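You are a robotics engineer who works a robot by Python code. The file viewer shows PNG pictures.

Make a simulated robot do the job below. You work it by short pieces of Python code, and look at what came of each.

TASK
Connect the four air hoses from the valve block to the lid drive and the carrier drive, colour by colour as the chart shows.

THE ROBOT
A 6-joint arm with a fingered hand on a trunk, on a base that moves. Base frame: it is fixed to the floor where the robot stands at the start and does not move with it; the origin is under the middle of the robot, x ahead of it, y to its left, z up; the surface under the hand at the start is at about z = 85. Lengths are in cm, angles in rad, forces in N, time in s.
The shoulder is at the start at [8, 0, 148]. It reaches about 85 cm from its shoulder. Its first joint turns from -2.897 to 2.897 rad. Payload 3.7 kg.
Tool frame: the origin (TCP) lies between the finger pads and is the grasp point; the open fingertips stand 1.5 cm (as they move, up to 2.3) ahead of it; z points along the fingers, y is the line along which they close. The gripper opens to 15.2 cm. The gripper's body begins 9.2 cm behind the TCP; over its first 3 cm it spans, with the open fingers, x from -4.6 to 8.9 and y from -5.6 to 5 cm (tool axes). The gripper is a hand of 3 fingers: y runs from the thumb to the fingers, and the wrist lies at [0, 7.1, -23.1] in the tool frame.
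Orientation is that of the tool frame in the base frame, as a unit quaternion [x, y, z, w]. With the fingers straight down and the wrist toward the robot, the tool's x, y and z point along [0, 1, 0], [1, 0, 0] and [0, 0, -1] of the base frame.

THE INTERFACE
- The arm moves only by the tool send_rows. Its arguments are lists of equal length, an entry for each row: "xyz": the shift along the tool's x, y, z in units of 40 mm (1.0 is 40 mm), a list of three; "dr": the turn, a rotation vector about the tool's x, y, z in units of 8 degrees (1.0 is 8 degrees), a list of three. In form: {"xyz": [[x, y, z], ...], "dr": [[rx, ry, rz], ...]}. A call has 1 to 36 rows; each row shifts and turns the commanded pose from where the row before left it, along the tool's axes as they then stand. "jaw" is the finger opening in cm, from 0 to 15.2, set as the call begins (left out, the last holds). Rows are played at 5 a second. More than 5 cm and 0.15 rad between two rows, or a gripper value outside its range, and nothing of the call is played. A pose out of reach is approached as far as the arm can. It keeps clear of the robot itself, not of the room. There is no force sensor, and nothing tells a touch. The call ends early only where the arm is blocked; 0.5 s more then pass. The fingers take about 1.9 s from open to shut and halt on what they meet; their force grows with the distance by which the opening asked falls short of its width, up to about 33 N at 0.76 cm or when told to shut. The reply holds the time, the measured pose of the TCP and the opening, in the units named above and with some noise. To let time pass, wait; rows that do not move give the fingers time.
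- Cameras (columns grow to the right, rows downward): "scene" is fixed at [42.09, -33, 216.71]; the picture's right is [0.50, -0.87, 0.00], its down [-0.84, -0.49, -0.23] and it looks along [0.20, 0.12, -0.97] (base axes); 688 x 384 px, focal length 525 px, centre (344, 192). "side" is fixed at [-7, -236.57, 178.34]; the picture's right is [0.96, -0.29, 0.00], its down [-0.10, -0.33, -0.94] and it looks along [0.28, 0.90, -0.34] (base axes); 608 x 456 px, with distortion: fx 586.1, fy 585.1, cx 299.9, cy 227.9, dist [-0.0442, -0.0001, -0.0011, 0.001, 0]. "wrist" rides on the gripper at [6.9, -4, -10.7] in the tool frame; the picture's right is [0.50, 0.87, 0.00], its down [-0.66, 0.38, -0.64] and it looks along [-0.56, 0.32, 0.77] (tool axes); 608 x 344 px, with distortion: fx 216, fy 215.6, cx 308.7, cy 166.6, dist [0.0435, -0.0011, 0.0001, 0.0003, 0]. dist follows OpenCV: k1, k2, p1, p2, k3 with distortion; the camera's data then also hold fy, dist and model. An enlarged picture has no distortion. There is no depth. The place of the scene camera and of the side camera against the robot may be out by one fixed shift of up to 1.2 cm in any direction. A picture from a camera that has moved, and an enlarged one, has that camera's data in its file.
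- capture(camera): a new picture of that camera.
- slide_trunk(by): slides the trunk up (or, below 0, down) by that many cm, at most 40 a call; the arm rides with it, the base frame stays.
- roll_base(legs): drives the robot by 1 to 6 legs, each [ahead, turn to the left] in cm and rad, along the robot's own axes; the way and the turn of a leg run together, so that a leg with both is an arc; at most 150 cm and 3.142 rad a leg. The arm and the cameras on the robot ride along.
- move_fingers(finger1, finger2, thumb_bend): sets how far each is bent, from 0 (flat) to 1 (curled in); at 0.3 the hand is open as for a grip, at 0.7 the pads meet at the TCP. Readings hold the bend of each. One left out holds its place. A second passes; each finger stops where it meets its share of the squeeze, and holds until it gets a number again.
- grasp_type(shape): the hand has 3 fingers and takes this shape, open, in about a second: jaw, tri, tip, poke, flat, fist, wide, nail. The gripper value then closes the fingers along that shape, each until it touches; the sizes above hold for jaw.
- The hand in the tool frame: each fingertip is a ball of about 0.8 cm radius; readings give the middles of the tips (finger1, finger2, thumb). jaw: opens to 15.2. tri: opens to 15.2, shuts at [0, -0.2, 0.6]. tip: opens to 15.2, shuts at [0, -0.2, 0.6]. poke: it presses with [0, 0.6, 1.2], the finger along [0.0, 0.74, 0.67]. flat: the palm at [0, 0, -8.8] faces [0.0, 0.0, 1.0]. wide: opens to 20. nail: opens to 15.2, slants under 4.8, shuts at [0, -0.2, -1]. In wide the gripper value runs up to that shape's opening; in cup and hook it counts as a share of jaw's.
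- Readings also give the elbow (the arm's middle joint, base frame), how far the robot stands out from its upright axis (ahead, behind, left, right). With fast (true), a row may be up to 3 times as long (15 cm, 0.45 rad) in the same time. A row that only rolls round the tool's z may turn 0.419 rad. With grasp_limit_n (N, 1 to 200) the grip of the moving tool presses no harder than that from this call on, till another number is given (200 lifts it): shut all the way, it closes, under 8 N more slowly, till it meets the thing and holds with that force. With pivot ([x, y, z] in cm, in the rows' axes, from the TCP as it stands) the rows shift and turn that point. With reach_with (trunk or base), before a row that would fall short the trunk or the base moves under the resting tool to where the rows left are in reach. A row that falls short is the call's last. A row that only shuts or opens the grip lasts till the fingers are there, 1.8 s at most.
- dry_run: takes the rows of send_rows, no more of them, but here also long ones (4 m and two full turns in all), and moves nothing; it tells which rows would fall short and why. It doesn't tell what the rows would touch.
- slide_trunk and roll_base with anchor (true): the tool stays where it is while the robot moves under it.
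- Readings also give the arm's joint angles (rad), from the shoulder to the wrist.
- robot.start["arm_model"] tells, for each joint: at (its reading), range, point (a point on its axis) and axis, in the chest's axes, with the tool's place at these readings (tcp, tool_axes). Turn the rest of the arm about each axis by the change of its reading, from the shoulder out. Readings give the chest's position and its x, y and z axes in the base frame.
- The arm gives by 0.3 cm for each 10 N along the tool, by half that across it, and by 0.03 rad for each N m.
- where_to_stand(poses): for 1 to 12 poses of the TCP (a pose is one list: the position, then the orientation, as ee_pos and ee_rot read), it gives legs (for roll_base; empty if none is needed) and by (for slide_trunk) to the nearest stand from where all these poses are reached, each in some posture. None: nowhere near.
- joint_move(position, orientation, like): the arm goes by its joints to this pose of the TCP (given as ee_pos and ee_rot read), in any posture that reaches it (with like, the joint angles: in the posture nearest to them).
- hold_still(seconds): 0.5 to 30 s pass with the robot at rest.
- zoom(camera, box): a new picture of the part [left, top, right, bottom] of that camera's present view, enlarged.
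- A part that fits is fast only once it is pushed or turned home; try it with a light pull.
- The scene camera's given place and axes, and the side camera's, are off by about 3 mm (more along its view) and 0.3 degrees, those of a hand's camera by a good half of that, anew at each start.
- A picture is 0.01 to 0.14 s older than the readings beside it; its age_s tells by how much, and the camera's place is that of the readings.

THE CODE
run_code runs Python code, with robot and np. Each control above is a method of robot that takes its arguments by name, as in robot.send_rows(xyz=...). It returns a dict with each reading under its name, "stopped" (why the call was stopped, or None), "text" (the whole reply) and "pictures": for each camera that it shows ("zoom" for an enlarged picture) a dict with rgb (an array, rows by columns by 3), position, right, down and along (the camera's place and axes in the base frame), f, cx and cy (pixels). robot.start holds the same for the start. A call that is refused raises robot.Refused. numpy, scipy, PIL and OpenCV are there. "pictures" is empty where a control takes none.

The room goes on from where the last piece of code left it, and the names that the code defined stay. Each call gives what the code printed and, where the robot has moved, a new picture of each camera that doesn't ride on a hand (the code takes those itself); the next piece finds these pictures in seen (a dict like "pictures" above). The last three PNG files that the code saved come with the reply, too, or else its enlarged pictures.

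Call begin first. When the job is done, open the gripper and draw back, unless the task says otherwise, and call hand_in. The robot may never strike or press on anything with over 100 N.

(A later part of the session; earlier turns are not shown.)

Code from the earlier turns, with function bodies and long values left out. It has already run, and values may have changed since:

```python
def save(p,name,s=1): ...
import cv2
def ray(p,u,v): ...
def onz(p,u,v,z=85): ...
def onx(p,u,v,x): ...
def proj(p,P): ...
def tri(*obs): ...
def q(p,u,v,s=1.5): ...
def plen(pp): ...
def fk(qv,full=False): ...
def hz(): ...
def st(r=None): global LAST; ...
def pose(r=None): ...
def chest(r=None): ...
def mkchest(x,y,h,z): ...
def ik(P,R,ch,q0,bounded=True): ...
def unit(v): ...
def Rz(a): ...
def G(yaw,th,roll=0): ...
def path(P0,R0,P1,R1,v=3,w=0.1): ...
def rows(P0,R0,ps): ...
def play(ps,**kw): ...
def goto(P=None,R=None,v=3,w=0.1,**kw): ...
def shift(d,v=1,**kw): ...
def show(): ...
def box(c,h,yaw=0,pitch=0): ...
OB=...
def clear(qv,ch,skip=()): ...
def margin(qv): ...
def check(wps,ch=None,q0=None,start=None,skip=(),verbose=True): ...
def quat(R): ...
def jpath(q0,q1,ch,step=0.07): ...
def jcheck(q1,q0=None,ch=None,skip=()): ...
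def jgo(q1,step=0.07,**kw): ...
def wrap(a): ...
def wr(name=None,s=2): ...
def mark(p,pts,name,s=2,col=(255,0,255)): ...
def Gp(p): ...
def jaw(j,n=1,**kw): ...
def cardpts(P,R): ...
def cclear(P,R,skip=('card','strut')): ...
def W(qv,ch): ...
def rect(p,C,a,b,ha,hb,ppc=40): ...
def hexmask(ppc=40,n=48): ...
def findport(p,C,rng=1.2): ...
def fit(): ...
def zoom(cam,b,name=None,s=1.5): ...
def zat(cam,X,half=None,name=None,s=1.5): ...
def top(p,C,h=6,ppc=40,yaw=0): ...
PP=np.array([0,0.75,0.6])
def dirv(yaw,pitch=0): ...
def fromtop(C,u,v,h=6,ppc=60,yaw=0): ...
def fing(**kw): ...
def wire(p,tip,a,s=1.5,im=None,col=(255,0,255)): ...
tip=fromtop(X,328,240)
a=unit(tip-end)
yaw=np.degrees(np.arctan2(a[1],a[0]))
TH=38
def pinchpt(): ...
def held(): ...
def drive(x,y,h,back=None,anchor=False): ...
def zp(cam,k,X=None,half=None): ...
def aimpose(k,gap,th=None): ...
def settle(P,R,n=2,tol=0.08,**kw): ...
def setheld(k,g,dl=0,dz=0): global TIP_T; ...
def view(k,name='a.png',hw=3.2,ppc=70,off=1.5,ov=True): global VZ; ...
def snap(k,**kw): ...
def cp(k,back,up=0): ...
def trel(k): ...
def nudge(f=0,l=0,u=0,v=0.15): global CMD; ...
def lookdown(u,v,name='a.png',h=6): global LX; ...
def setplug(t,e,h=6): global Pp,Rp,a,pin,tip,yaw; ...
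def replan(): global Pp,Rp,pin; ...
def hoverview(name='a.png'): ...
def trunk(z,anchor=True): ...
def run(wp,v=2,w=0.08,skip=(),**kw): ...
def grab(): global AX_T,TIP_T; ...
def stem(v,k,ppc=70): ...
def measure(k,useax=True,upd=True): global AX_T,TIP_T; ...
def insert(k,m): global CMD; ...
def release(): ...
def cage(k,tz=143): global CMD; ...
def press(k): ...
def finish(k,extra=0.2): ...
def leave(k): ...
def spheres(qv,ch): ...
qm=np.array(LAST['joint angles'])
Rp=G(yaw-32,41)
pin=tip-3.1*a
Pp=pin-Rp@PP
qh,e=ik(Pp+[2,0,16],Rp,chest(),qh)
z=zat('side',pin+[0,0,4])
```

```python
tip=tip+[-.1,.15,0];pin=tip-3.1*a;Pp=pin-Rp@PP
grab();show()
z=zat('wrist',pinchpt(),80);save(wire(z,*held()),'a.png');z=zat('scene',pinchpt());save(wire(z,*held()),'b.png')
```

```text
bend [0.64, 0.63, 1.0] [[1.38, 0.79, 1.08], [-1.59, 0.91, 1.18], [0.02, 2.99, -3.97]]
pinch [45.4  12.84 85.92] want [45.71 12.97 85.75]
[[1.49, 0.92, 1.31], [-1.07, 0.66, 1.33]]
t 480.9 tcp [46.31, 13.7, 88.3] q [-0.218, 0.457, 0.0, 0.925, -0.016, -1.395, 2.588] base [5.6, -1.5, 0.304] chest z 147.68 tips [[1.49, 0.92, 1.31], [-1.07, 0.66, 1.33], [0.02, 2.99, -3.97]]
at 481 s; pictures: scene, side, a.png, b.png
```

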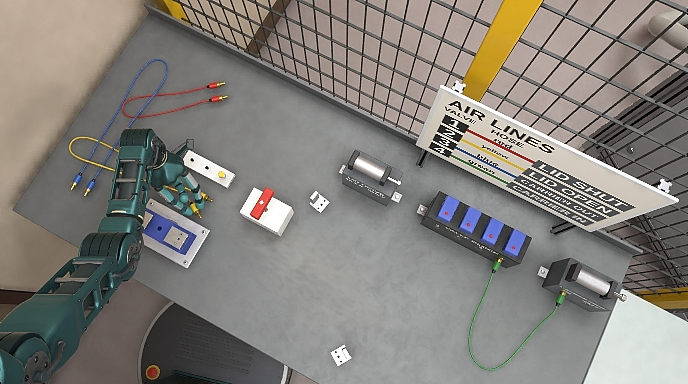

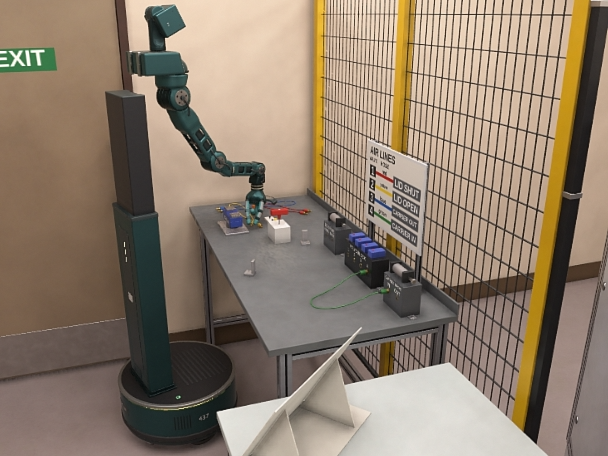

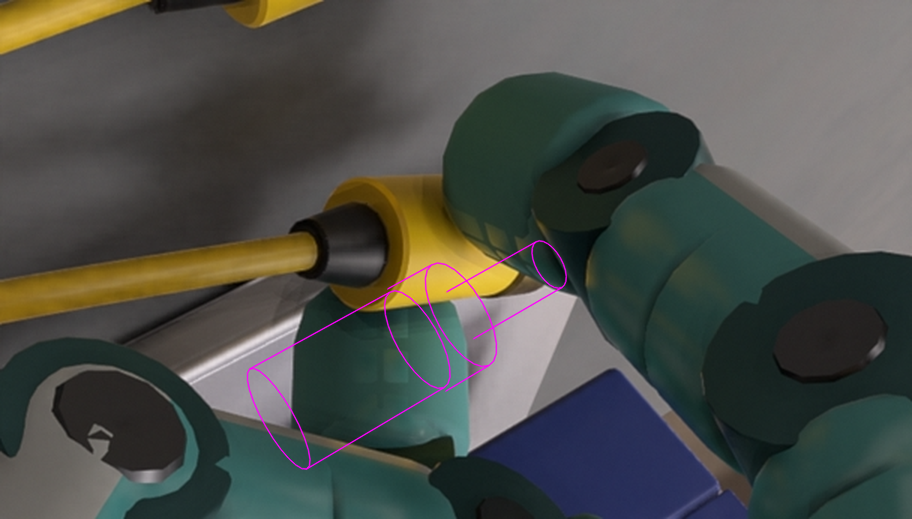

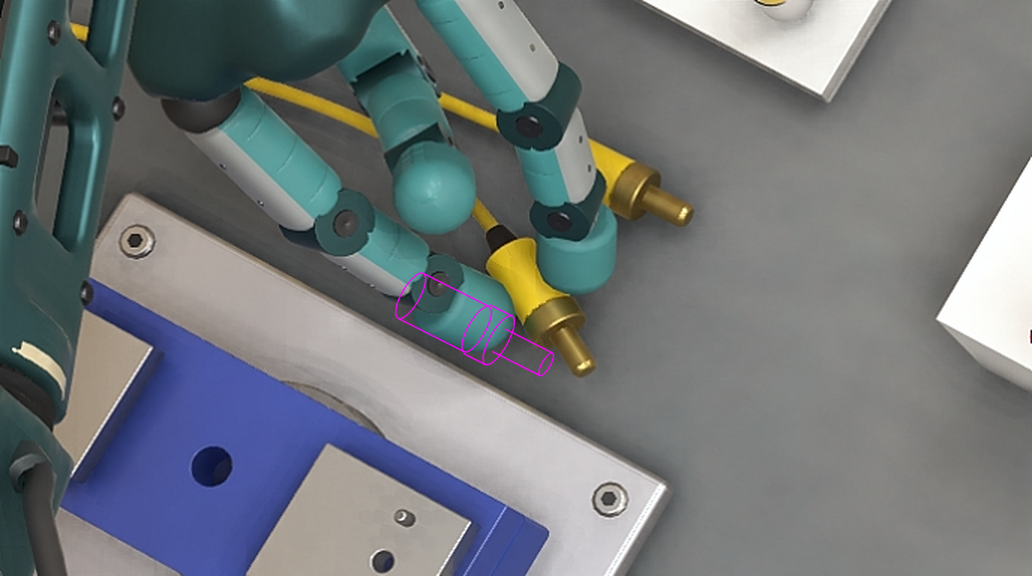

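```python
TIP_T=np.array([0.2,0.8,1.3])+3.0*G(0,41).T@[1,0,0];AX_T=G(0,41).T@[1,0,0]
wp=[([46.5,16,95],G(-112,41)),([46,23,102],G(-110,32)),([44,33,109],G(-110,22))]
wp2=[([36,37,109],G(-100,18)),([29,36,104],G(-90,20))]
check(wp+wp2)
run(wp,v=1.2,w=.05);show()
z=zat('side',np.array([42,40,95.]),55,'a.png');z=zat('scene',np.array([45,40,86.]),75,'b.png')
```

```text
[46.5 16.  95. ] err 0.0 clear (1.8, 'fix', 28) margin 0.34 q [-0.28  0.44  0.    1.22 -0.01 -1.67  2.54]
[ 46.  23. 102.] err 0.0 clear (4.5, 'fix', 24) margin 0.19 q [-0.37  0.48  0.    1.46  0.07 -1.82  2.62]
[ 44.  33. 109.] err 0.0 clear (9.2, 'fix', 24) margin 0.15 q [-0.52  0.61  0.    1.54  0.12 -1.85  2.8 ]
[ 36.  37. 109.] err 0.0 clear (11.5, 'wall', 21) margin 0.14 q [-0.71  0.53  0.    1.7   0.15 -1.87  2.83]
[ 29.  36. 104.] err 0.0 clear (11.4, 'wall', 22) margin 0.16 q [-0.86  0.37  0.    1.76  0.14 -1.81  2.79]
[46.5 16.  95. ] err 0.0 clear (1.8, 'fix', 28) margin 0.34 q [-0.28  0.44  0.    1.22 -0.01 -1.67  2.54]
[ 46.  23. 102.] err 0.0 clear (4.5, 'fix', 24) margin 0.19 q [-0.37  0.48  0.    1.46  0.07 -1.82  2.62]
[ 44.  33. 109.] err 0.0 clear (9.2, 'fix', 24) margin 0.15 q [-0.52  0.61  0.    1.54  0.12 -1.85  2.8 ]
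off by [ 0.13 -0.27 -0.16] 0.3
t 487.9 tcp [44.16, 32.69, 108.82] q [-0.518, 0.604, 0.0, 1.541, 0.124, -1.855, 2.794] base [5.6, -1.5, 0.304] chest z 147.68 tips [[1.49, 0.92, 1.31], [-1.07, 0.66, 1.33], [0.02, 2.99, -3.97]]
at 488 s; pictures: scene, side, a.png, b.png
```

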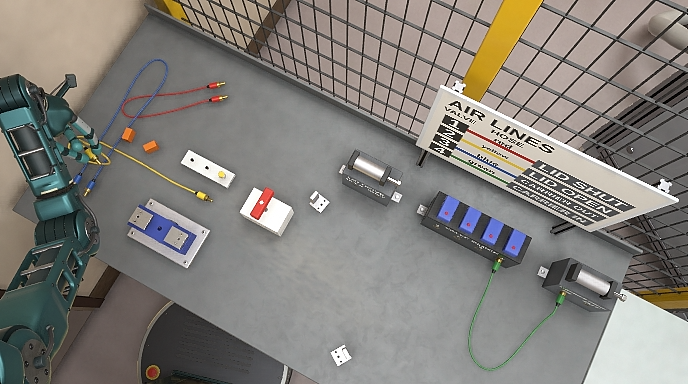

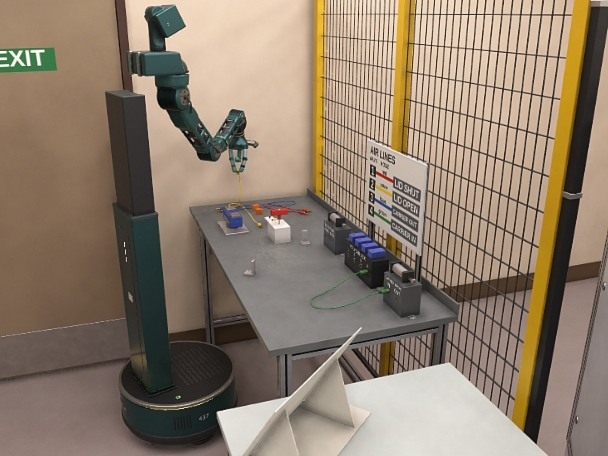

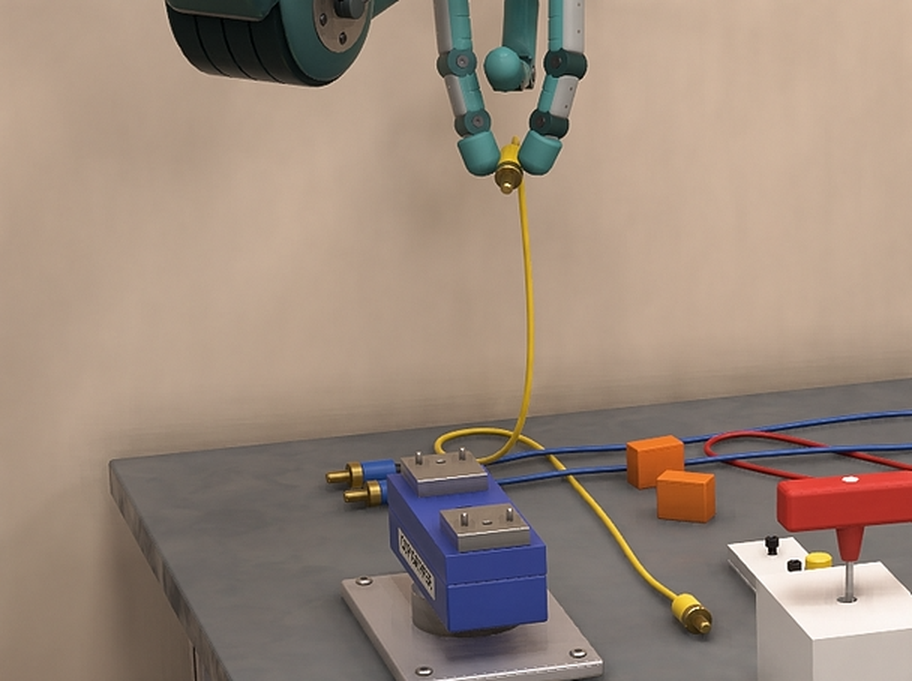

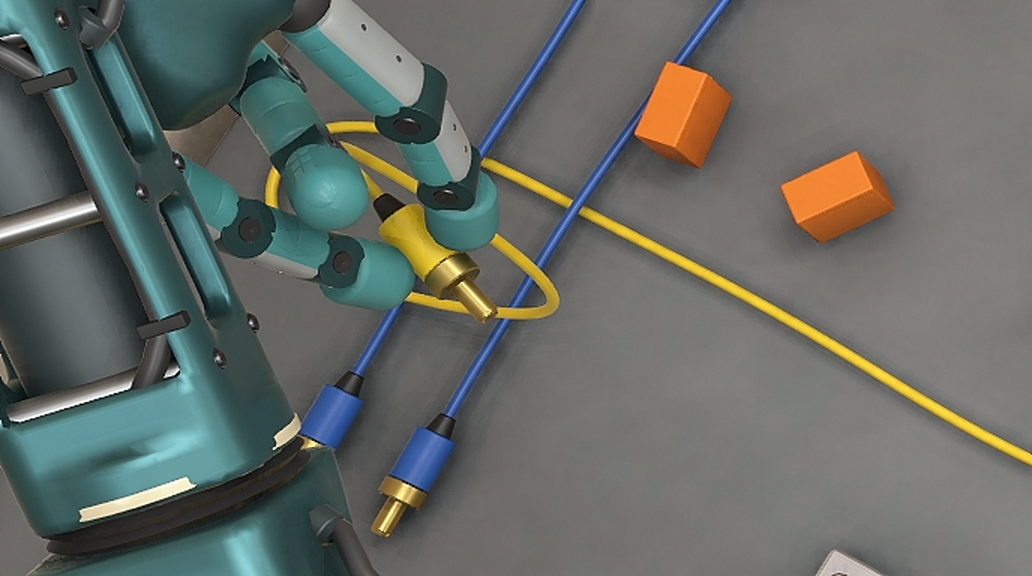

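```python
wp=[([42,38,116],G(-108,14)),([35,40,115],G(-98,12)),([29,39,109],G(-90,15))]
run(wp,v=1.0,w=.05);show()
z=zat('side',np.array([40,40,95.]),55,'a.png');z=zat('scene',np.array([42,40,86.]),75,'b.png')
```

```text
[ 42.  38. 116.] err 0.0 clear (11.6, 'wall', 21) margin 0.08 q [-0.6   0.7   0.    1.66  0.16 -1.93  2.88]
[ 35.  40. 115.] err 0.0 clear (9.5, 'wall', 21) margin 0.06 q [-0.74  0.62  0.    1.79  0.19 -1.94  2.87]
[ 29.  39. 109.] err 0.0 clear (9.2, 'wall', 22) margin 0.08 q [-0.87  0.46  0.    1.82  0.17 -1.87  2.83]
off by [-0.12  0.11  0.28] 0.4
t 495.6 tcp [28.9, 39.08, 109.19] q [-0.873, 0.463, 0.0, 1.826, 0.171, -1.873, 2.829] base [5.6, -1.5, 0.304] chest z 147.68 tips [[1.49, 0.92, 1.31], [-1.07, 0.66, 1.33], [0.02, 2.99, -3.97]]
at 497 s; pictures: scene, side, a.png, b.png
```

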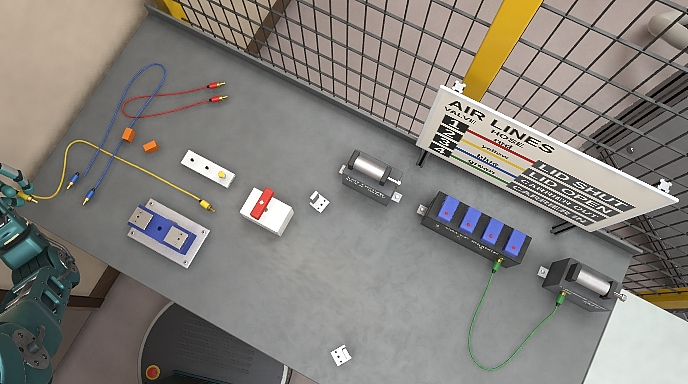

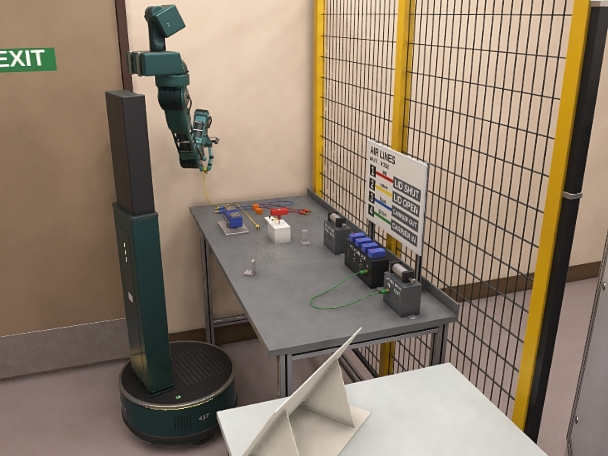

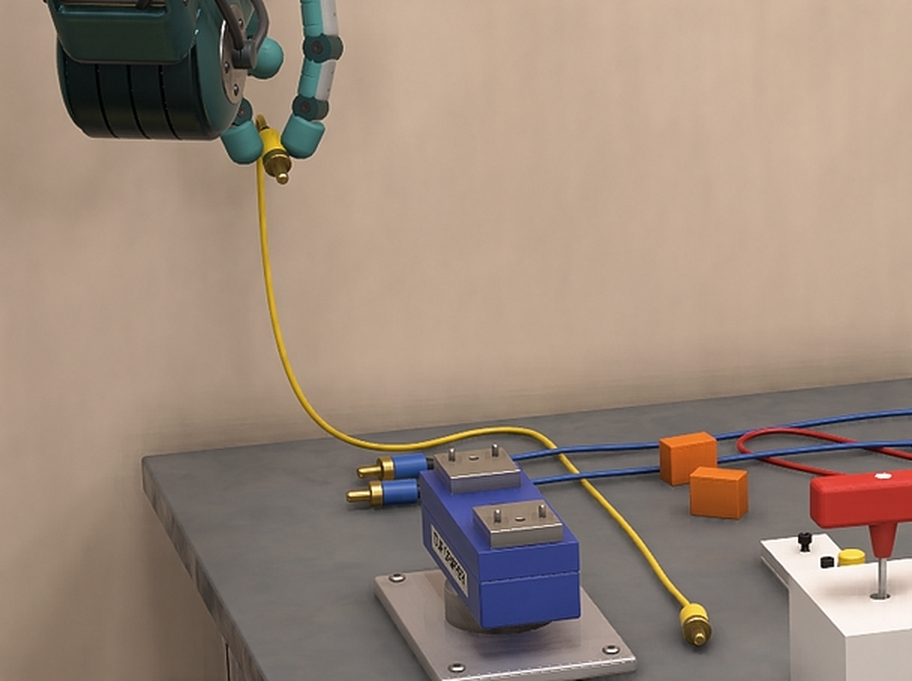

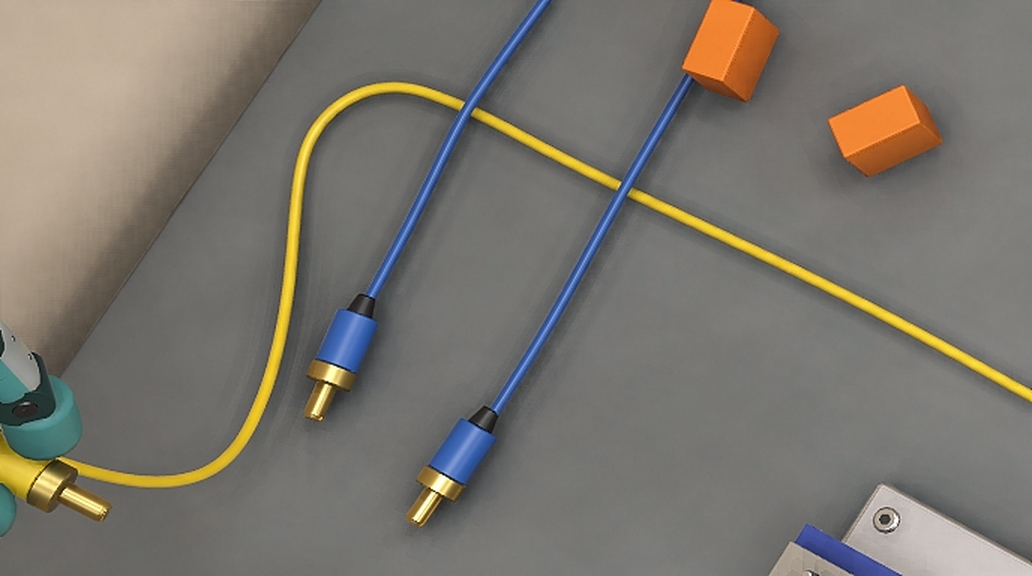

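```python
wp=[([26.5,40,101],G(-88,24)),([26.5,36,95],G(-86,32)),([27.5,30,90],G(-86,41))]
run(wp,v=1.0,w=.05);show()
z=zat('side',np.array([35,35,90.]),55,'a.png');z=zat('scene',np.array([36,38,86.]),75,'b.png')
```

```text
[ 26.5  40.  101. ] err 0.0 clear (6.4, 'wall', 22) margin 0.17 q [-0.97  0.46  0.    1.48  0.09 -1.68  2.83]
[26.5 36.  95. ] err 0.0 clear (7.2, 'wall', 22) margin 0.19 q [-0.97  0.41  0.    1.31  0.05 -1.59  2.78]
[27.5 30.  90. ] err 0.0 clear (3.8, 'table', 24) margin 0.24 q [-0.93  0.36  0.    1.16 -0.01 -1.53  2.74]
t 506.9 tcp [27.47, 29.79, 89.92] q [-0.935, 0.349, 0.0, 1.171, -0.01, -1.532, 2.74] base [5.6, -1.5, 0.304] chest z 147.62 tips [[1.49, 0.92, 1.31], [-1.07, 0.66, 1.33], [0.02, 2.99, -3.97]]
at 508 s; pictures: scene, side, a.png, b.png
```

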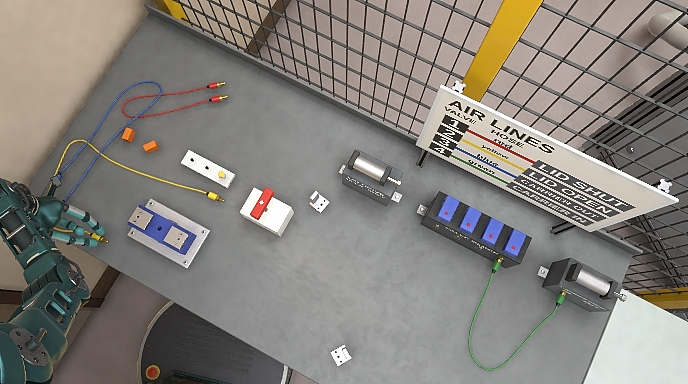

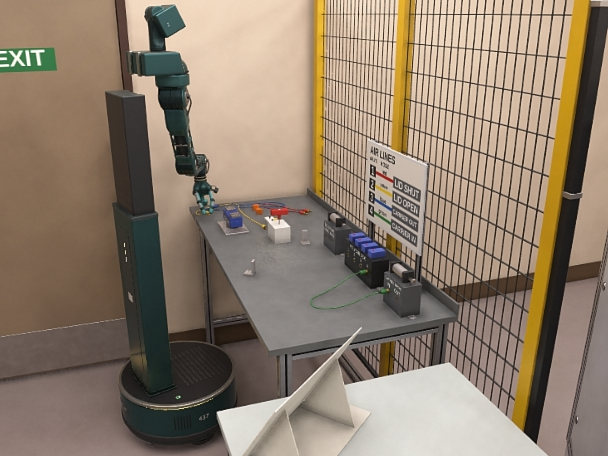

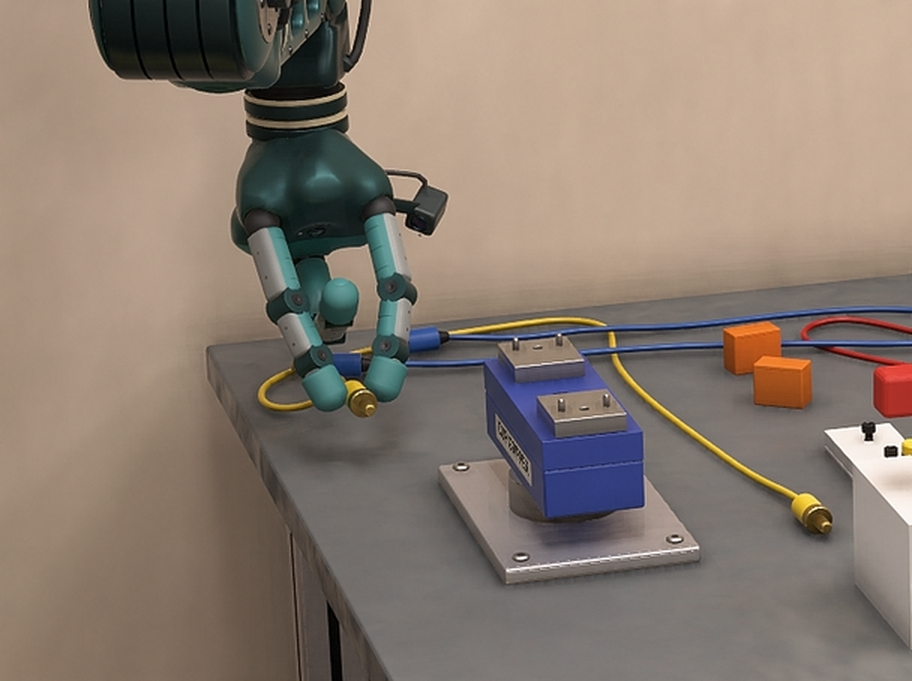

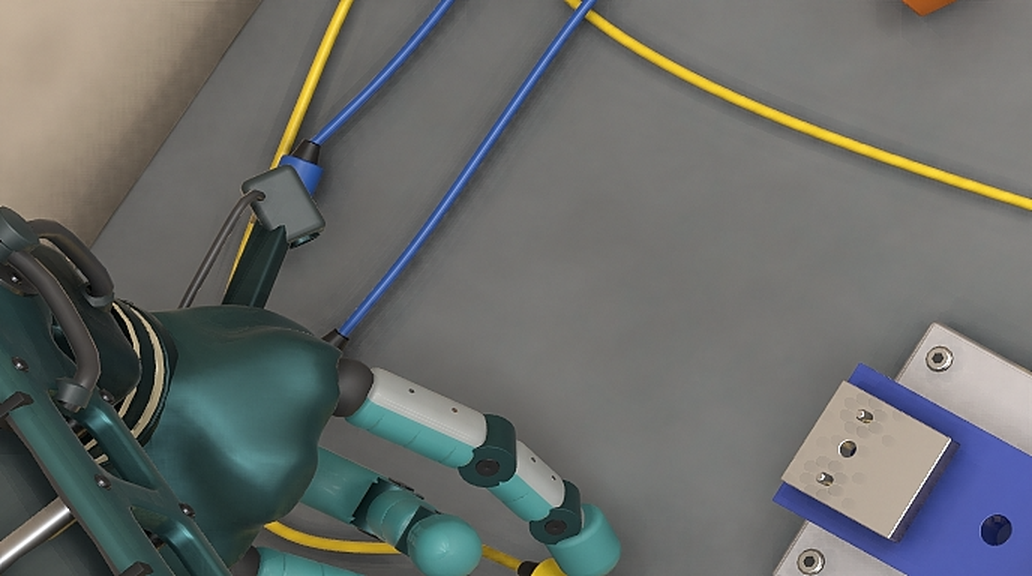

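```python
run([([29,25.5,86.1],G(-80,41))],v=1.2,skip=('table',))
st(robot.move_fingers(finger1=0.61,finger2=0.61))
P0,R0=pose();goto(P0+[0,-1,6],R0,v=2);goto([36,12,104],G(-90,30),v=4)
def mapview(C=(52,30,85.4),h=30,ppc=17,name='c.png'):
    C=np.array(C,float);z=zat('scene',C,min(340,h*5.2));im=top(z,C,h,ppc)
    for gx in range(20,100,10):
        for gy in range(-100,60,10):
            u=int((C[1]-gy+h)*ppc);v=int((C[0]-gx+h)*ppc);cv2.drawMarker(im,(u,v),(255,255,255),0,8);cv2.putText(im,f'{gx},{gy}',(u+3,v-3),0,.35,(255,255,255))
    save(im,name)
mapview();show()
```

```text
[29.  25.5 86.1] err 0.0 clear (0.6, 'fixb', 23) margin 0.34 q [-0.88  0.24  0.    1.19 -0.01 -1.44  2.58]
off by [-0.12  0.39  0.42] 0.2
off by [-2.02  3.11 -3.26] 3.9
t 516.9 tcp [33.98, 15.11, 100.74] q [-0.497, 0.037, 0.0, 2.063, 0.098, -2.012, 2.37] base [5.6, -1.5, 0.304] chest z 147.67 tips [[2.22, 1.21, 0.61], [-2.18, 1.27, 0.63], [0.02, 2.99, -3.97]]
at 517 s; pictures: scene, side, c.png
```

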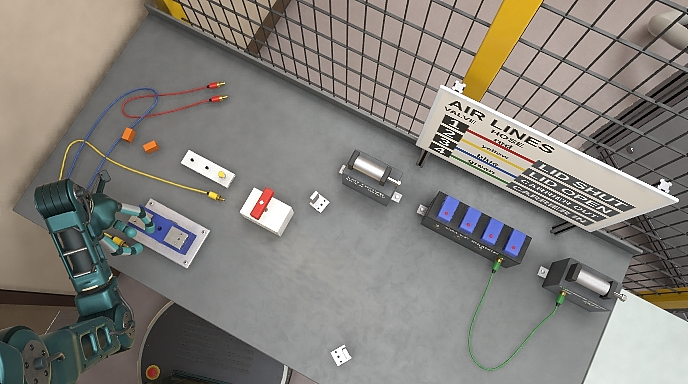

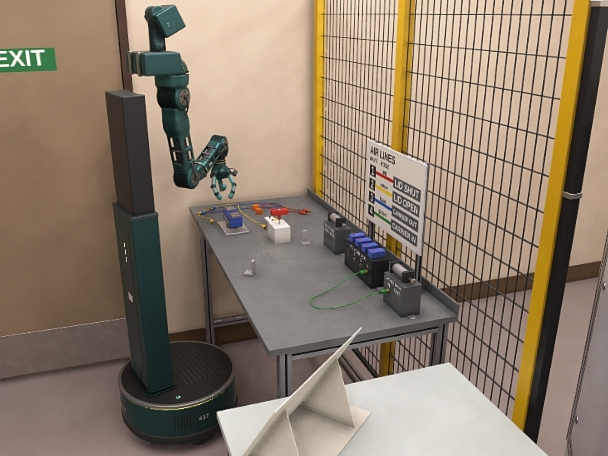

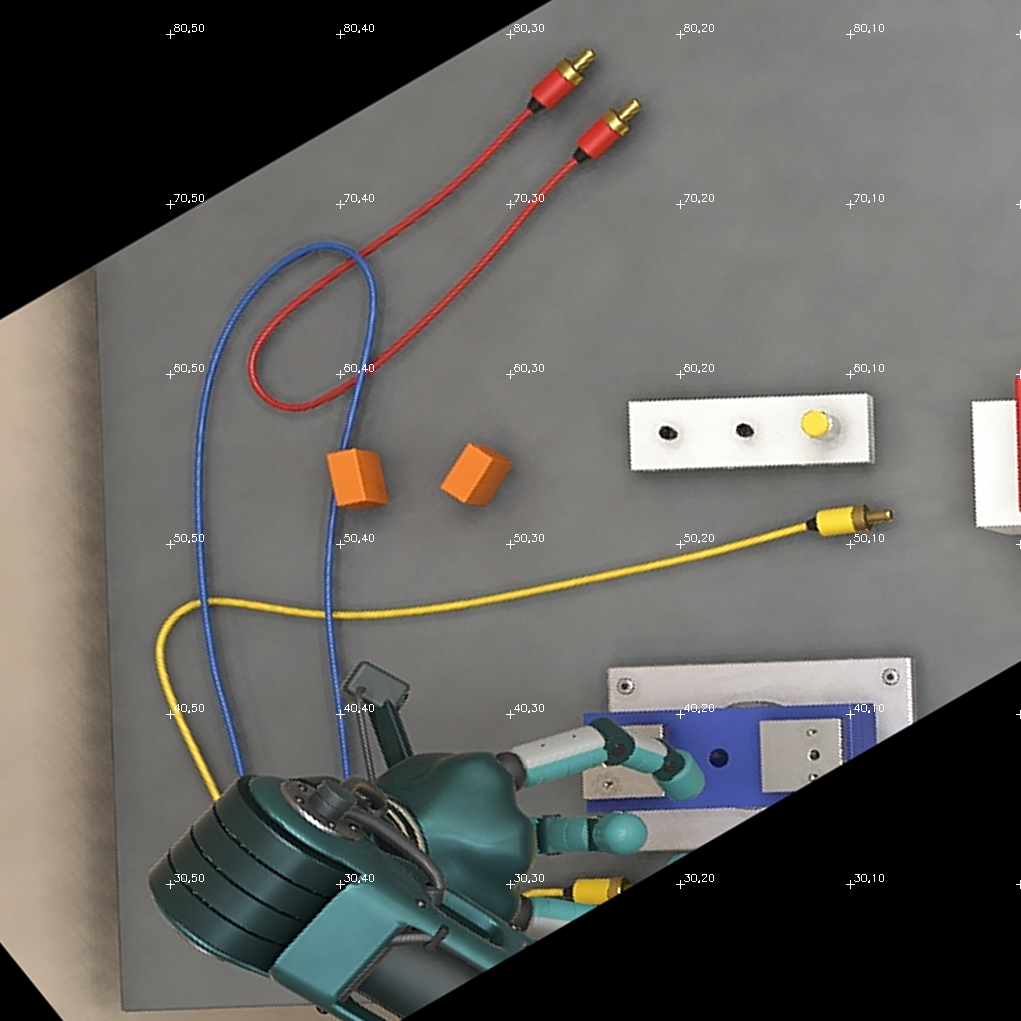

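```python
z=zat('side',np.array([32,40,86.]),32,'a.png',2)
print(z['f'],z['cx'],z['cy']);zq=z
```

```text
5526.4 1130.5 382.0
at 518 s; pictures: a.png
```

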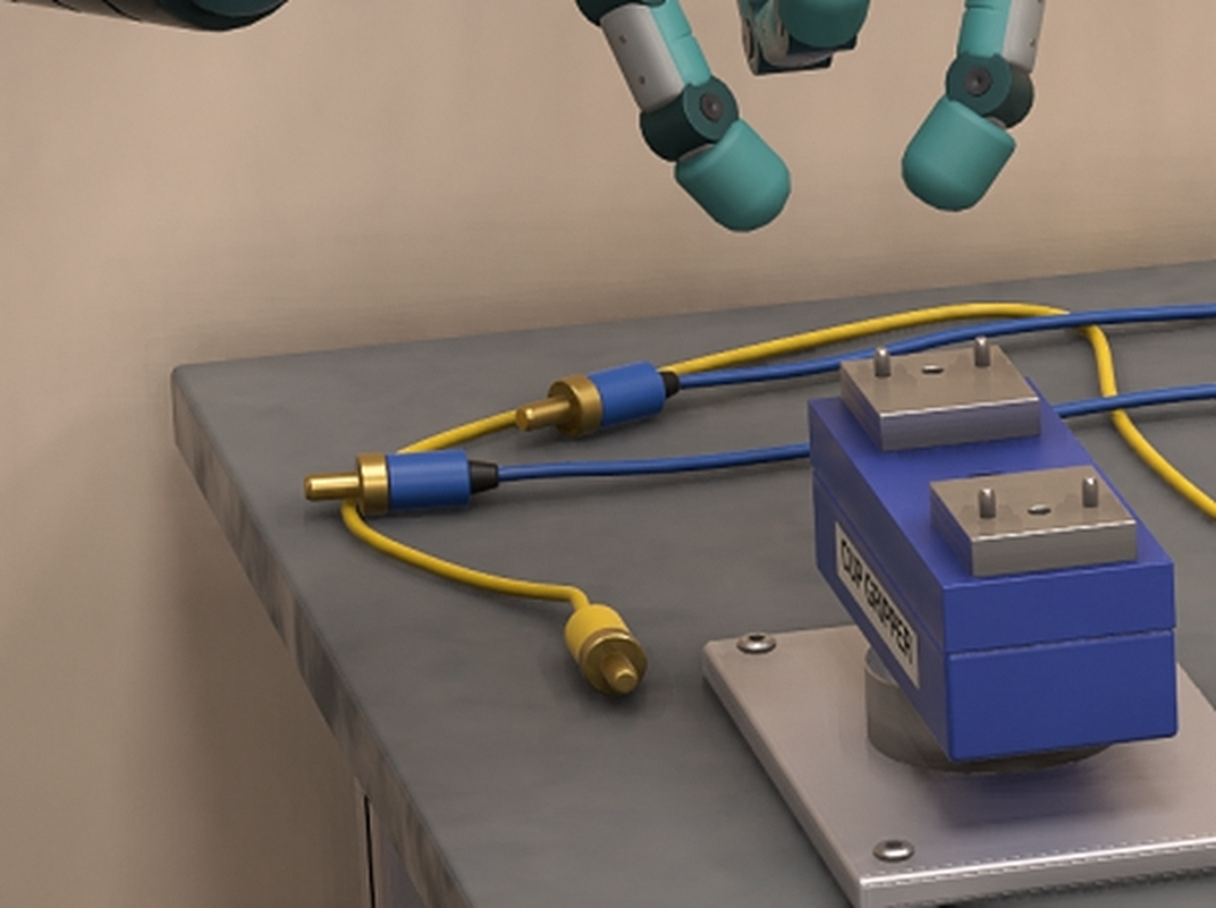

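```python
def ony(p,u,v,y):
    o,d_=ray(p,u,v);return o+d_*(y-o[1])/d_[1]
tip=ony(*q(zq,305,487,2),39.3);tip[2]=85.75;yaw=182.;a=dirv(yaw);tip=tip+0.5*a;replan();print(tip)
def findsleeve(p,C,col,yaw):
    ppc=20;h=6;im=top(p,C,h,ppc,yaw).astype(np.float32);r_,g_,b_=im[...,0],im[...,1],im[...,2]
    m={'blue':(b_>1.35*g_)&(b_>1.6*r_)&(b_>40),'red':(r_>1.9*g_)&(r_>1.9*b_)&(r_>50),'yellow':(r_>2.2*b_)&(g_>0.72*r_)&(r_>90)}[col].astype(np.uint8)
    m=cv2.morphologyEx(m,cv2.MORPH_OPEN,cv2.getStructuringElement(cv2.MORPH_ELLIPSE,(17,17)))
    n,lab,stt,cen=cv2.connectedComponentsWithStats(m)
    c=[(np.hypot(*(cen[i]-h*ppc)),i) for i in range(1,n) if stt[i,4]>500]
    if not c: return None
    i=min(c)[1];return fromtop(C,*cen[i],h,ppc,yaw)
q0=np.array(LAST['joint angles']);ch=chest()
qh,e=ik(Pp+[0,0,12],Rp,ch,[-0.7,0.4,0,1.4,0,-1.8,-2.1]);print(qh,e)
qs,ps=jpath(q0,qh,ch);c=min(clear(x,ch) for x in qs[::3]);print(c,min(p[0][2] for p in ps))
if e<0.1 and c[0]>1:
    ps=ps[3::3]+[ps[-1],ps[-1]]+path(*ps[-1],Pp+[0,0,3],Rp,3)
    r=play(ps,fast=True);print(r['stopped']);show()
    w=wr();X=findsleeve(w,pin,'blue',yaw);print(X,pin)
    if X is not None and X[0]>24 and np.linalg.norm(X-pin)<4:
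        tip=X+3.25*a;pin=tip-3.45*a;Pp=pin-Rp@PP
        P0,R0=pose();play(path(P0,R0,Pp+[0,0,2],Rp,2)+path(Pp+[0,0,2],Rp,Pp+[0,0,0.1],Rp,0.8))
        st(robot.move_fingers(finger1=0.7,finger2=0.7));st();show()
    save(wire(w,tip,a,2),'a.png')
    z=zat('wrist',pin,90);save(wire(z,tip,a),'b.png')
```

```text
[23.47 39.28 85.75]
[-0.73  0.48  0.    1.28 -0.03 -1.73 -2.15] 1.6485658020289607e-14
(6.0, 'fix', 24) 97.76224097579205
None
t 523.8 tcp [27.84, 39.76, 88.65] q [-0.733, 0.541, 0.0, 0.817, -0.03, -1.335, -2.136] base [5.6, -1.5, 0.304] chest z 147.67 tips [[2.22, 1.21, 0.61], [-2.18, 1.27, 0.63], [0.02, 2.99, -3.97]]
[26.5  39.34 85.75] [26.77 39.4  85.75]
t 526.9 tcp [27.67, 39.42, 86.32] q [-0.731, 0.588, 0.0, 0.625, -0.033, -1.196, -2.126] base [5.6, -1.5, 0.304] chest z 147.74 tips [[1.41, 0.76, 1.08], [-1.1, 0.58, 0.86], [0.02, 2.99, -3.97]]
at 527 s; pictures: scene, side, a.png, b.png
```

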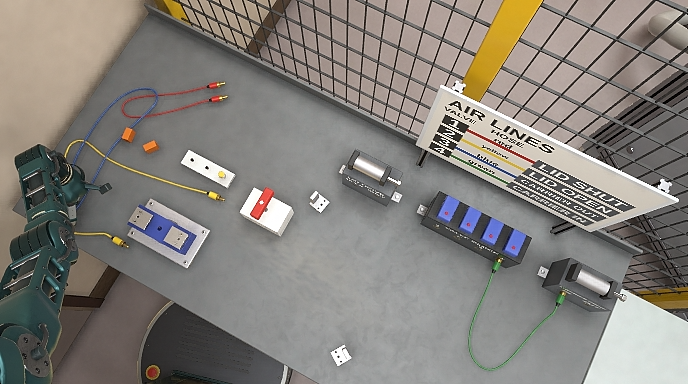

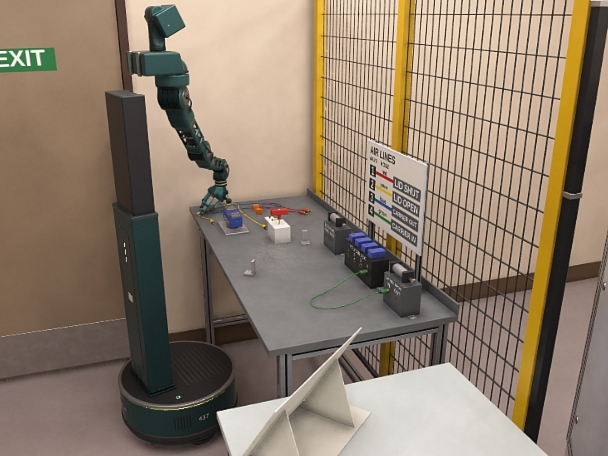

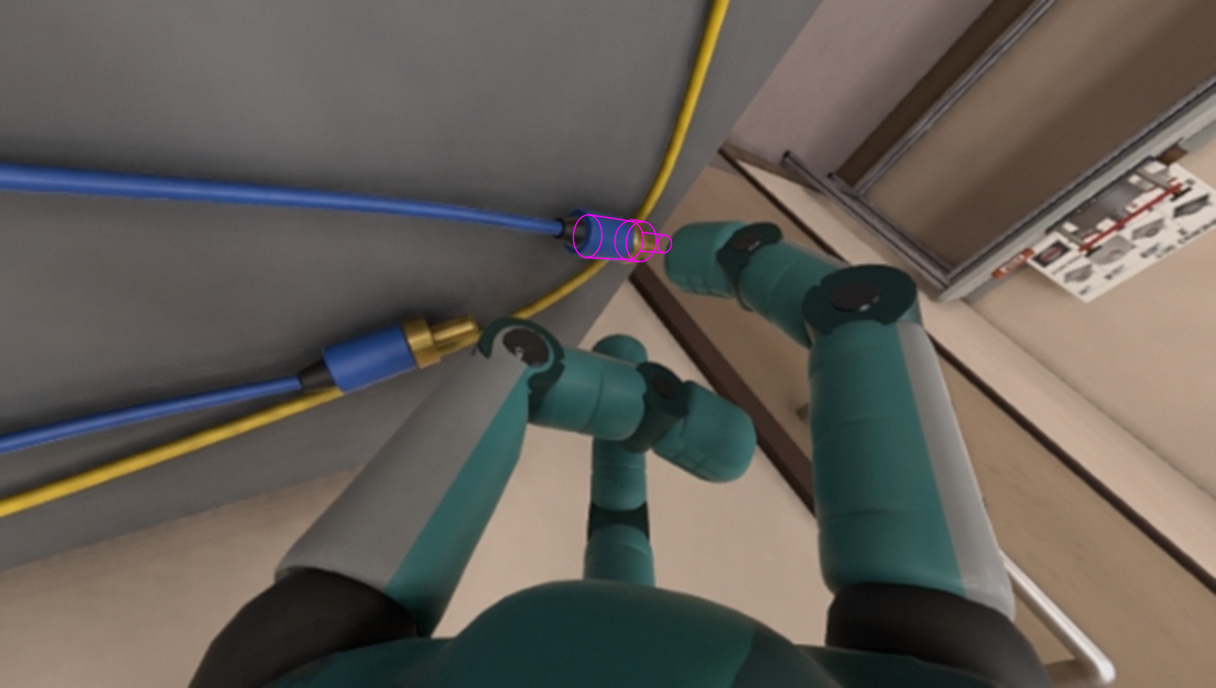

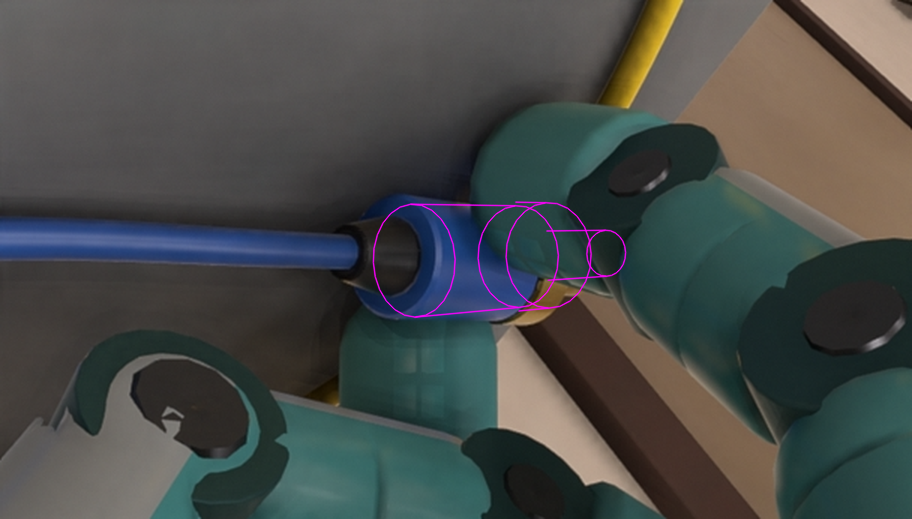

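```python
TIP_T=np.array([0.1,0.7,1.0])+3.1*G(0,TH).T@[1,0,0];AX_T=G(0,TH).T@[1,0,0]
wp=[([28.5,40,90],G(180,38)),([32,41.5,95],G(178,38)),([39,44,102],G(155,38)),([47,47,110],G(110,44))]
wp2=[([54,48,120],G(60,55)),([54,49,132],G(50,68)),([48,49,148],G(52,85)),([43,48,162],G(55,105)),([42,46,176],G(57,120))]
check(wp+wp2)
run(wp,v=1.5,w=.08);show()
z=zat('side',np.array([45,40,95.]),55,'a.png');z=zat('scene',np.array([50,40,86.]),85,'b.png')
```

```text
[28.5 40.  90. ] err 0.0 clear (2.2, 'table', 23) margin 0.62 q [-0.72  0.54  0.    0.86 -0.03 -1.38 -2.11]
[32.  41.5 95. ] err 0.0 clear (5.7, 'table', 23) margin 0.5 q [-0.67  0.62  0.    0.91 -0.03 -1.51 -2.13]
[ 39.  44. 102.] err 0.0 clear (8.7, 'wall', 28) margin 0.32 q [-0.56  0.73  0.    0.96 -0.03 -1.69 -1.84]
[ 47.  47. 110.] err 0.0 clear (8.6, 'wall', 24) margin 0.11 q [-0.46  0.76  0.    1.17  0.07 -1.9  -1.13]
[ 54.  48. 120.] err 0.12 clear (7.2, 'wall', 23) margin 0.0 q [-0.5   0.73  0.    1.53  0.07 -2.01 -0.21]
[ 54.  49. 132.] err 1.23 clear (5.9, 'wall', 23) margin 0.0 q [-0.57  0.78  0.    1.76  0.   -2.01 -0.  ]
[ 48.  49. 148.] err 3.05 clear (5.2, 'wall', 23) margin 0.0 q [-0.67  0.87  0.    2.06 -0.06 -2.01  0.02]
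[ 43.  48. 162.] err 2.94 clear (5.4, 'wall', 23) margin 0.0 q [-0.75  1.06  0.    2.17 -0.1  -2.01 -0.01]
[ 42.  46. 176.] err 1.79 clear (7.0, 'wall', 23) margin 0.0 q [-0.71  1.36  0.    2.06 -0.02 -2.01 -0.01]
[28.5 40.  90. ] err 0.0 clear (2.2, 'table', 23) margin 0.62 q [-0.72  0.54  0.    0.86 -0.03 -1.38 -2.11]
[32.  41.5 95. ] err 0.0 clear (5.7, 'table', 23) margin 0.5 q [-0.67  0.62  0.    0.91 -0.03 -1.51 -2.13]
[ 39.  44. 102.] err 0.0 clear (8.7, 'wall', 28) margin 0.32 q [-0.56  0.73  0.    0.96 -0.03 -1.69 -1.84]
[ 47.  47. 110.] err 0.0 clear (8.6, 'wall', 24) margin 0.11 q [-0.46  0.76  0.    1.17  0.07 -1.9  -1.13]
off by [ 0.04 -0.11 -0.35] 0.3
t 534.6 tcp [47.02, 47.02, 110.16] q [-0.461, 0.764, 0.0, 1.175, 0.07, -1.911, -1.133] base [5.6, -1.5, 0.304] chest z 147.67 tips [[1.41, 0.76, 1.08], [-1.1, 0.58, 0.86], [0.02, 2.99, -3.97]]
at 535 s; pictures: scene, side, a.png, b.png
```

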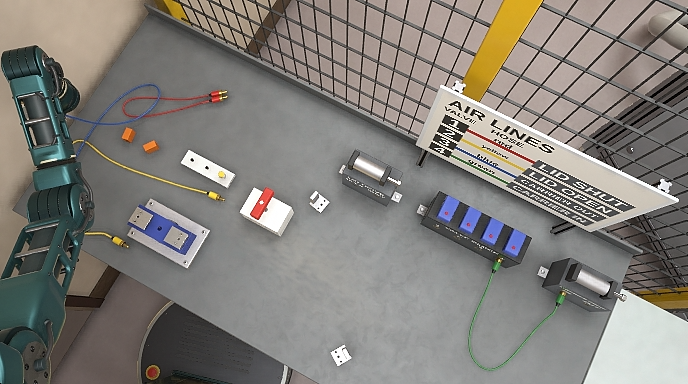

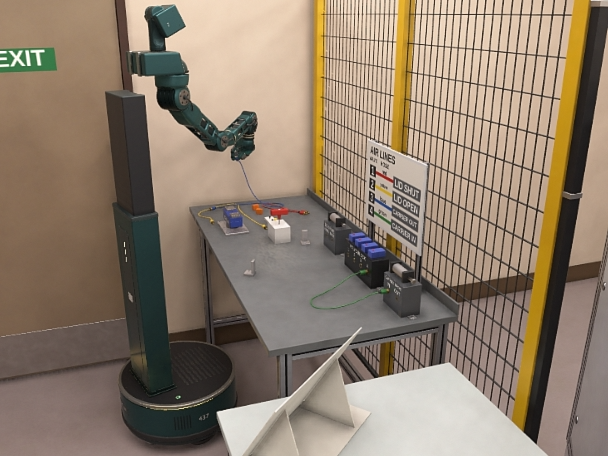

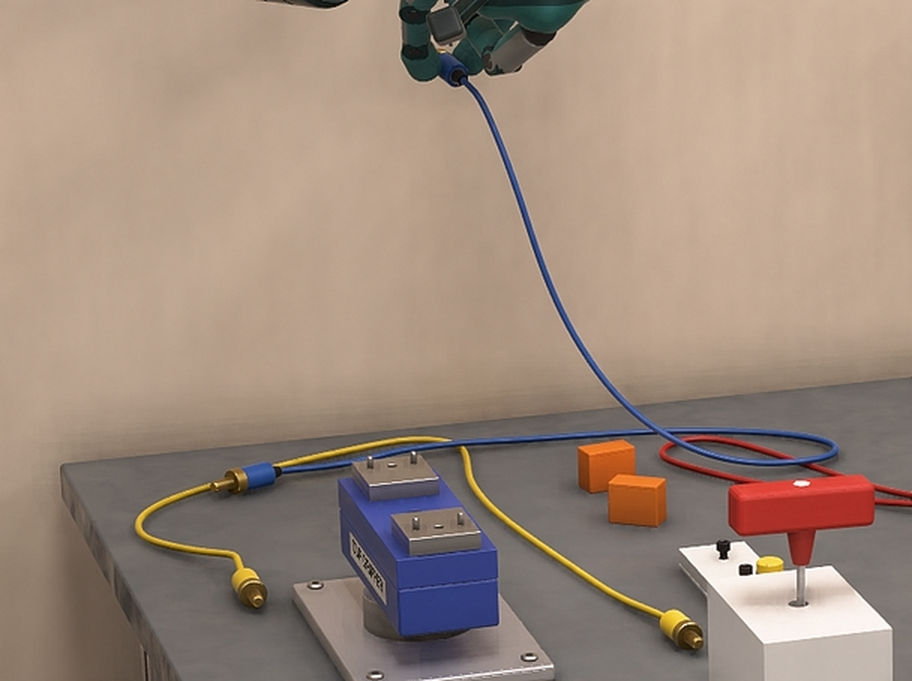

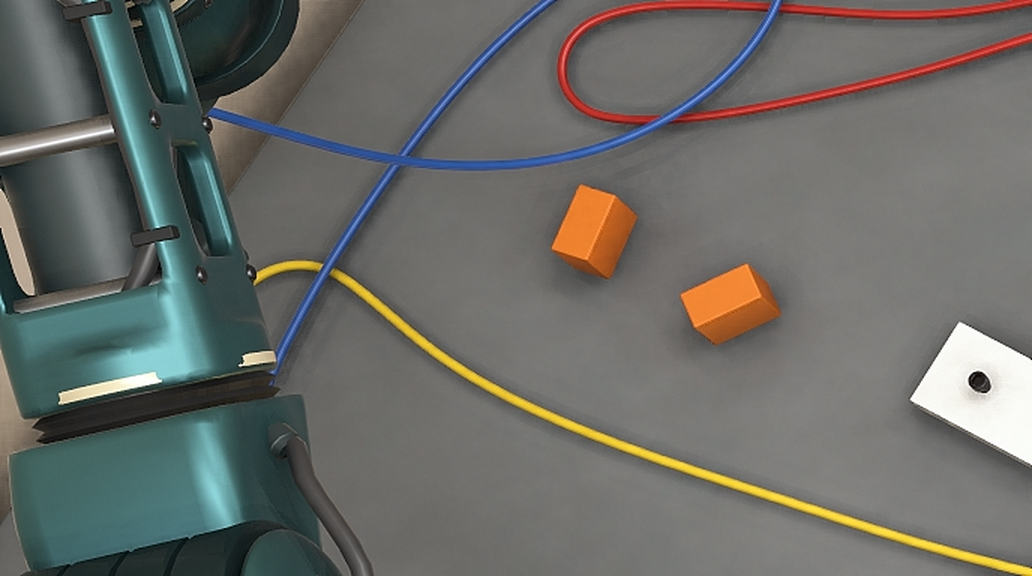

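```python
wp2=[([55,48,120],G(62,59)),([55,49,132],G(50,73)),([50,49,146],G(52,92))]
run(wp2,v=1.5,w=.07);show()
z=zat('side',np.array([45,40,100.]),65,'a.png');z=zat('scene',np.array([52,40,86.]),95,'b.png')
```

```text
[ 55.  48. 120.] err 0.0 clear (7.3, 'wall', 23) margin 0.05 q [-0.46  0.71  0.    1.54  0.11 -1.94 -0.26]
[ 55.  49. 132.] err 0.0 clear (6.3, 'wall', 23) margin 0.03 q [-0.55  0.77  0.    1.78  0.01 -1.98 -0.01]
[ 50.  49. 146.] err 0.0 clear (6.3, 'wall', 23) margin 0.0 q [-0.62  0.84  0.    2.06 -0.02 -2.    0.01]
t 543.1 tcp [50.2, 49.1, 145.83] q [-0.623, 0.84, 0.0, 2.063, -0.023, -1.993, 0.007] base [5.6, -1.5, 0.304] chest z 147.67 tips [[1.41, 0.76, 1.08], [-1.1, 0.58, 0.86], [0.02, 2.99, -3.97]]
at 544 s; pictures: scene, side, a.png, b.png
```

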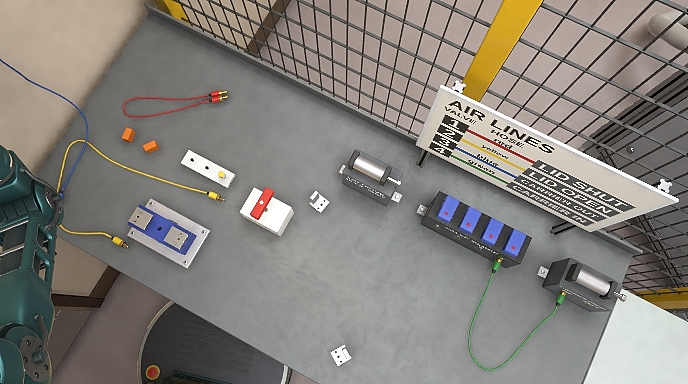

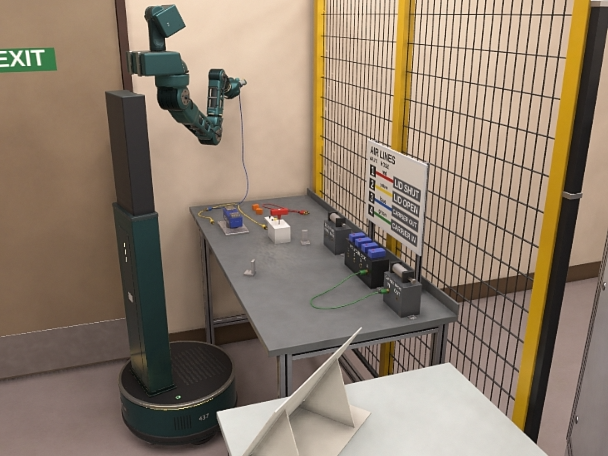

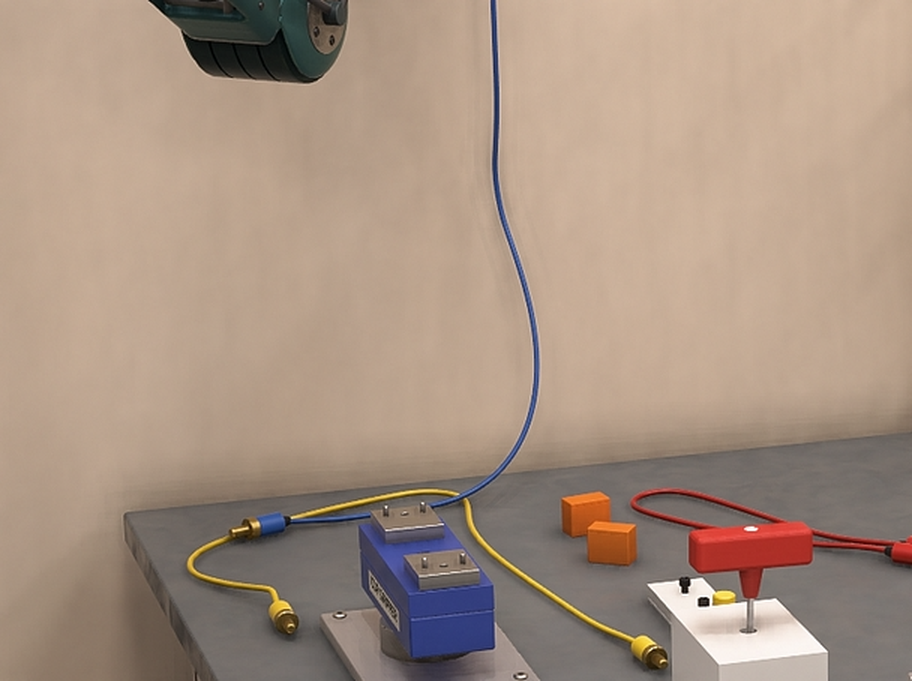

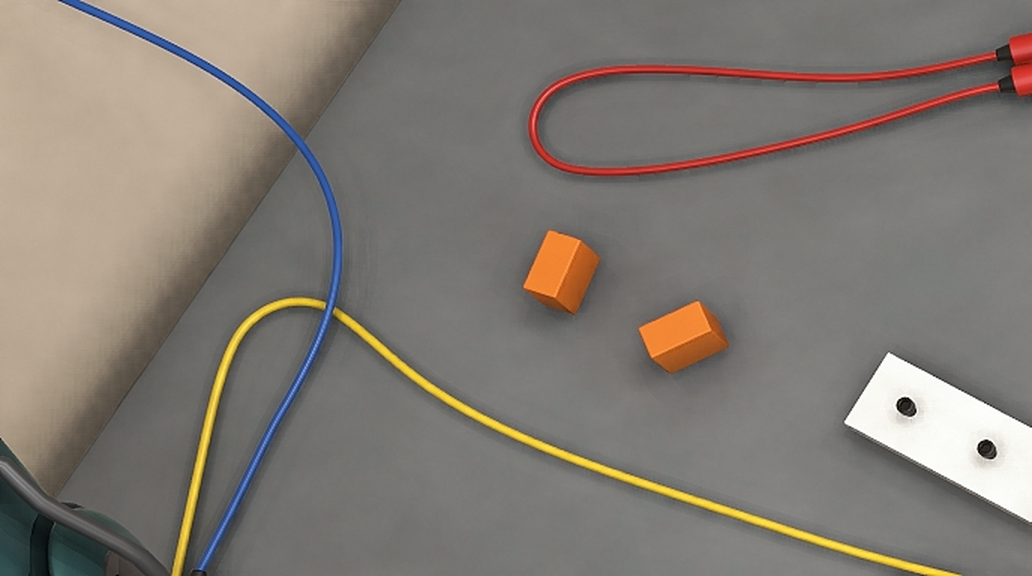

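```python
wp2=[([42,47,157],G(57,112)),([38,45,168],G(60,125)),([38,43,178],G(60,134)),([38,40,187],G(57,142))]
run(wp2,v=1.2,w=.05);st(robot.hold_still(seconds=2));show()
z=zat('side',np.array([40,40,105.]),75,'a.png');wr('b.png')
```

```text
[ 42.  47. 157.] err 0.0 clear (6.6, 'wall', 23) margin 0.02 q [-0.73  0.88  0.    2.33 -0.04 -1.95 -0.  ]
[ 38.  45. 168.] err 0.0 clear (8.8, 'wall', 23) margin 0.05 q [-0.77  1.07  0.    2.35 -0.03 -1.94 -0.01]
[ 38.  43. 178.] err 0.0 clear (10.9, 'wall', 23) margin 0.07 q [-0.73  1.29  0.    2.23  0.01 -1.88  0.  ]
[ 38.  40. 187.] err 0.0 clear (13.3, 'wall', 23) margin 0.15 q [-0.72  1.48  0.    2.1  -0.02 -1.79 -0.01]
t 558.5 tcp [38.0, 40.0, 187.07] q [-0.719, 1.482, 0.0, 2.096, -0.03, -1.803, -0.016] base [5.6, -1.5, 0.304] chest z 147.67 tips [[1.41, 0.76, 1.08], [-0.99, 0.59, 0.89], [0.02, 2.99, -3.97]]
at 558 s; pictures: scene, side, a.png, b.png
```

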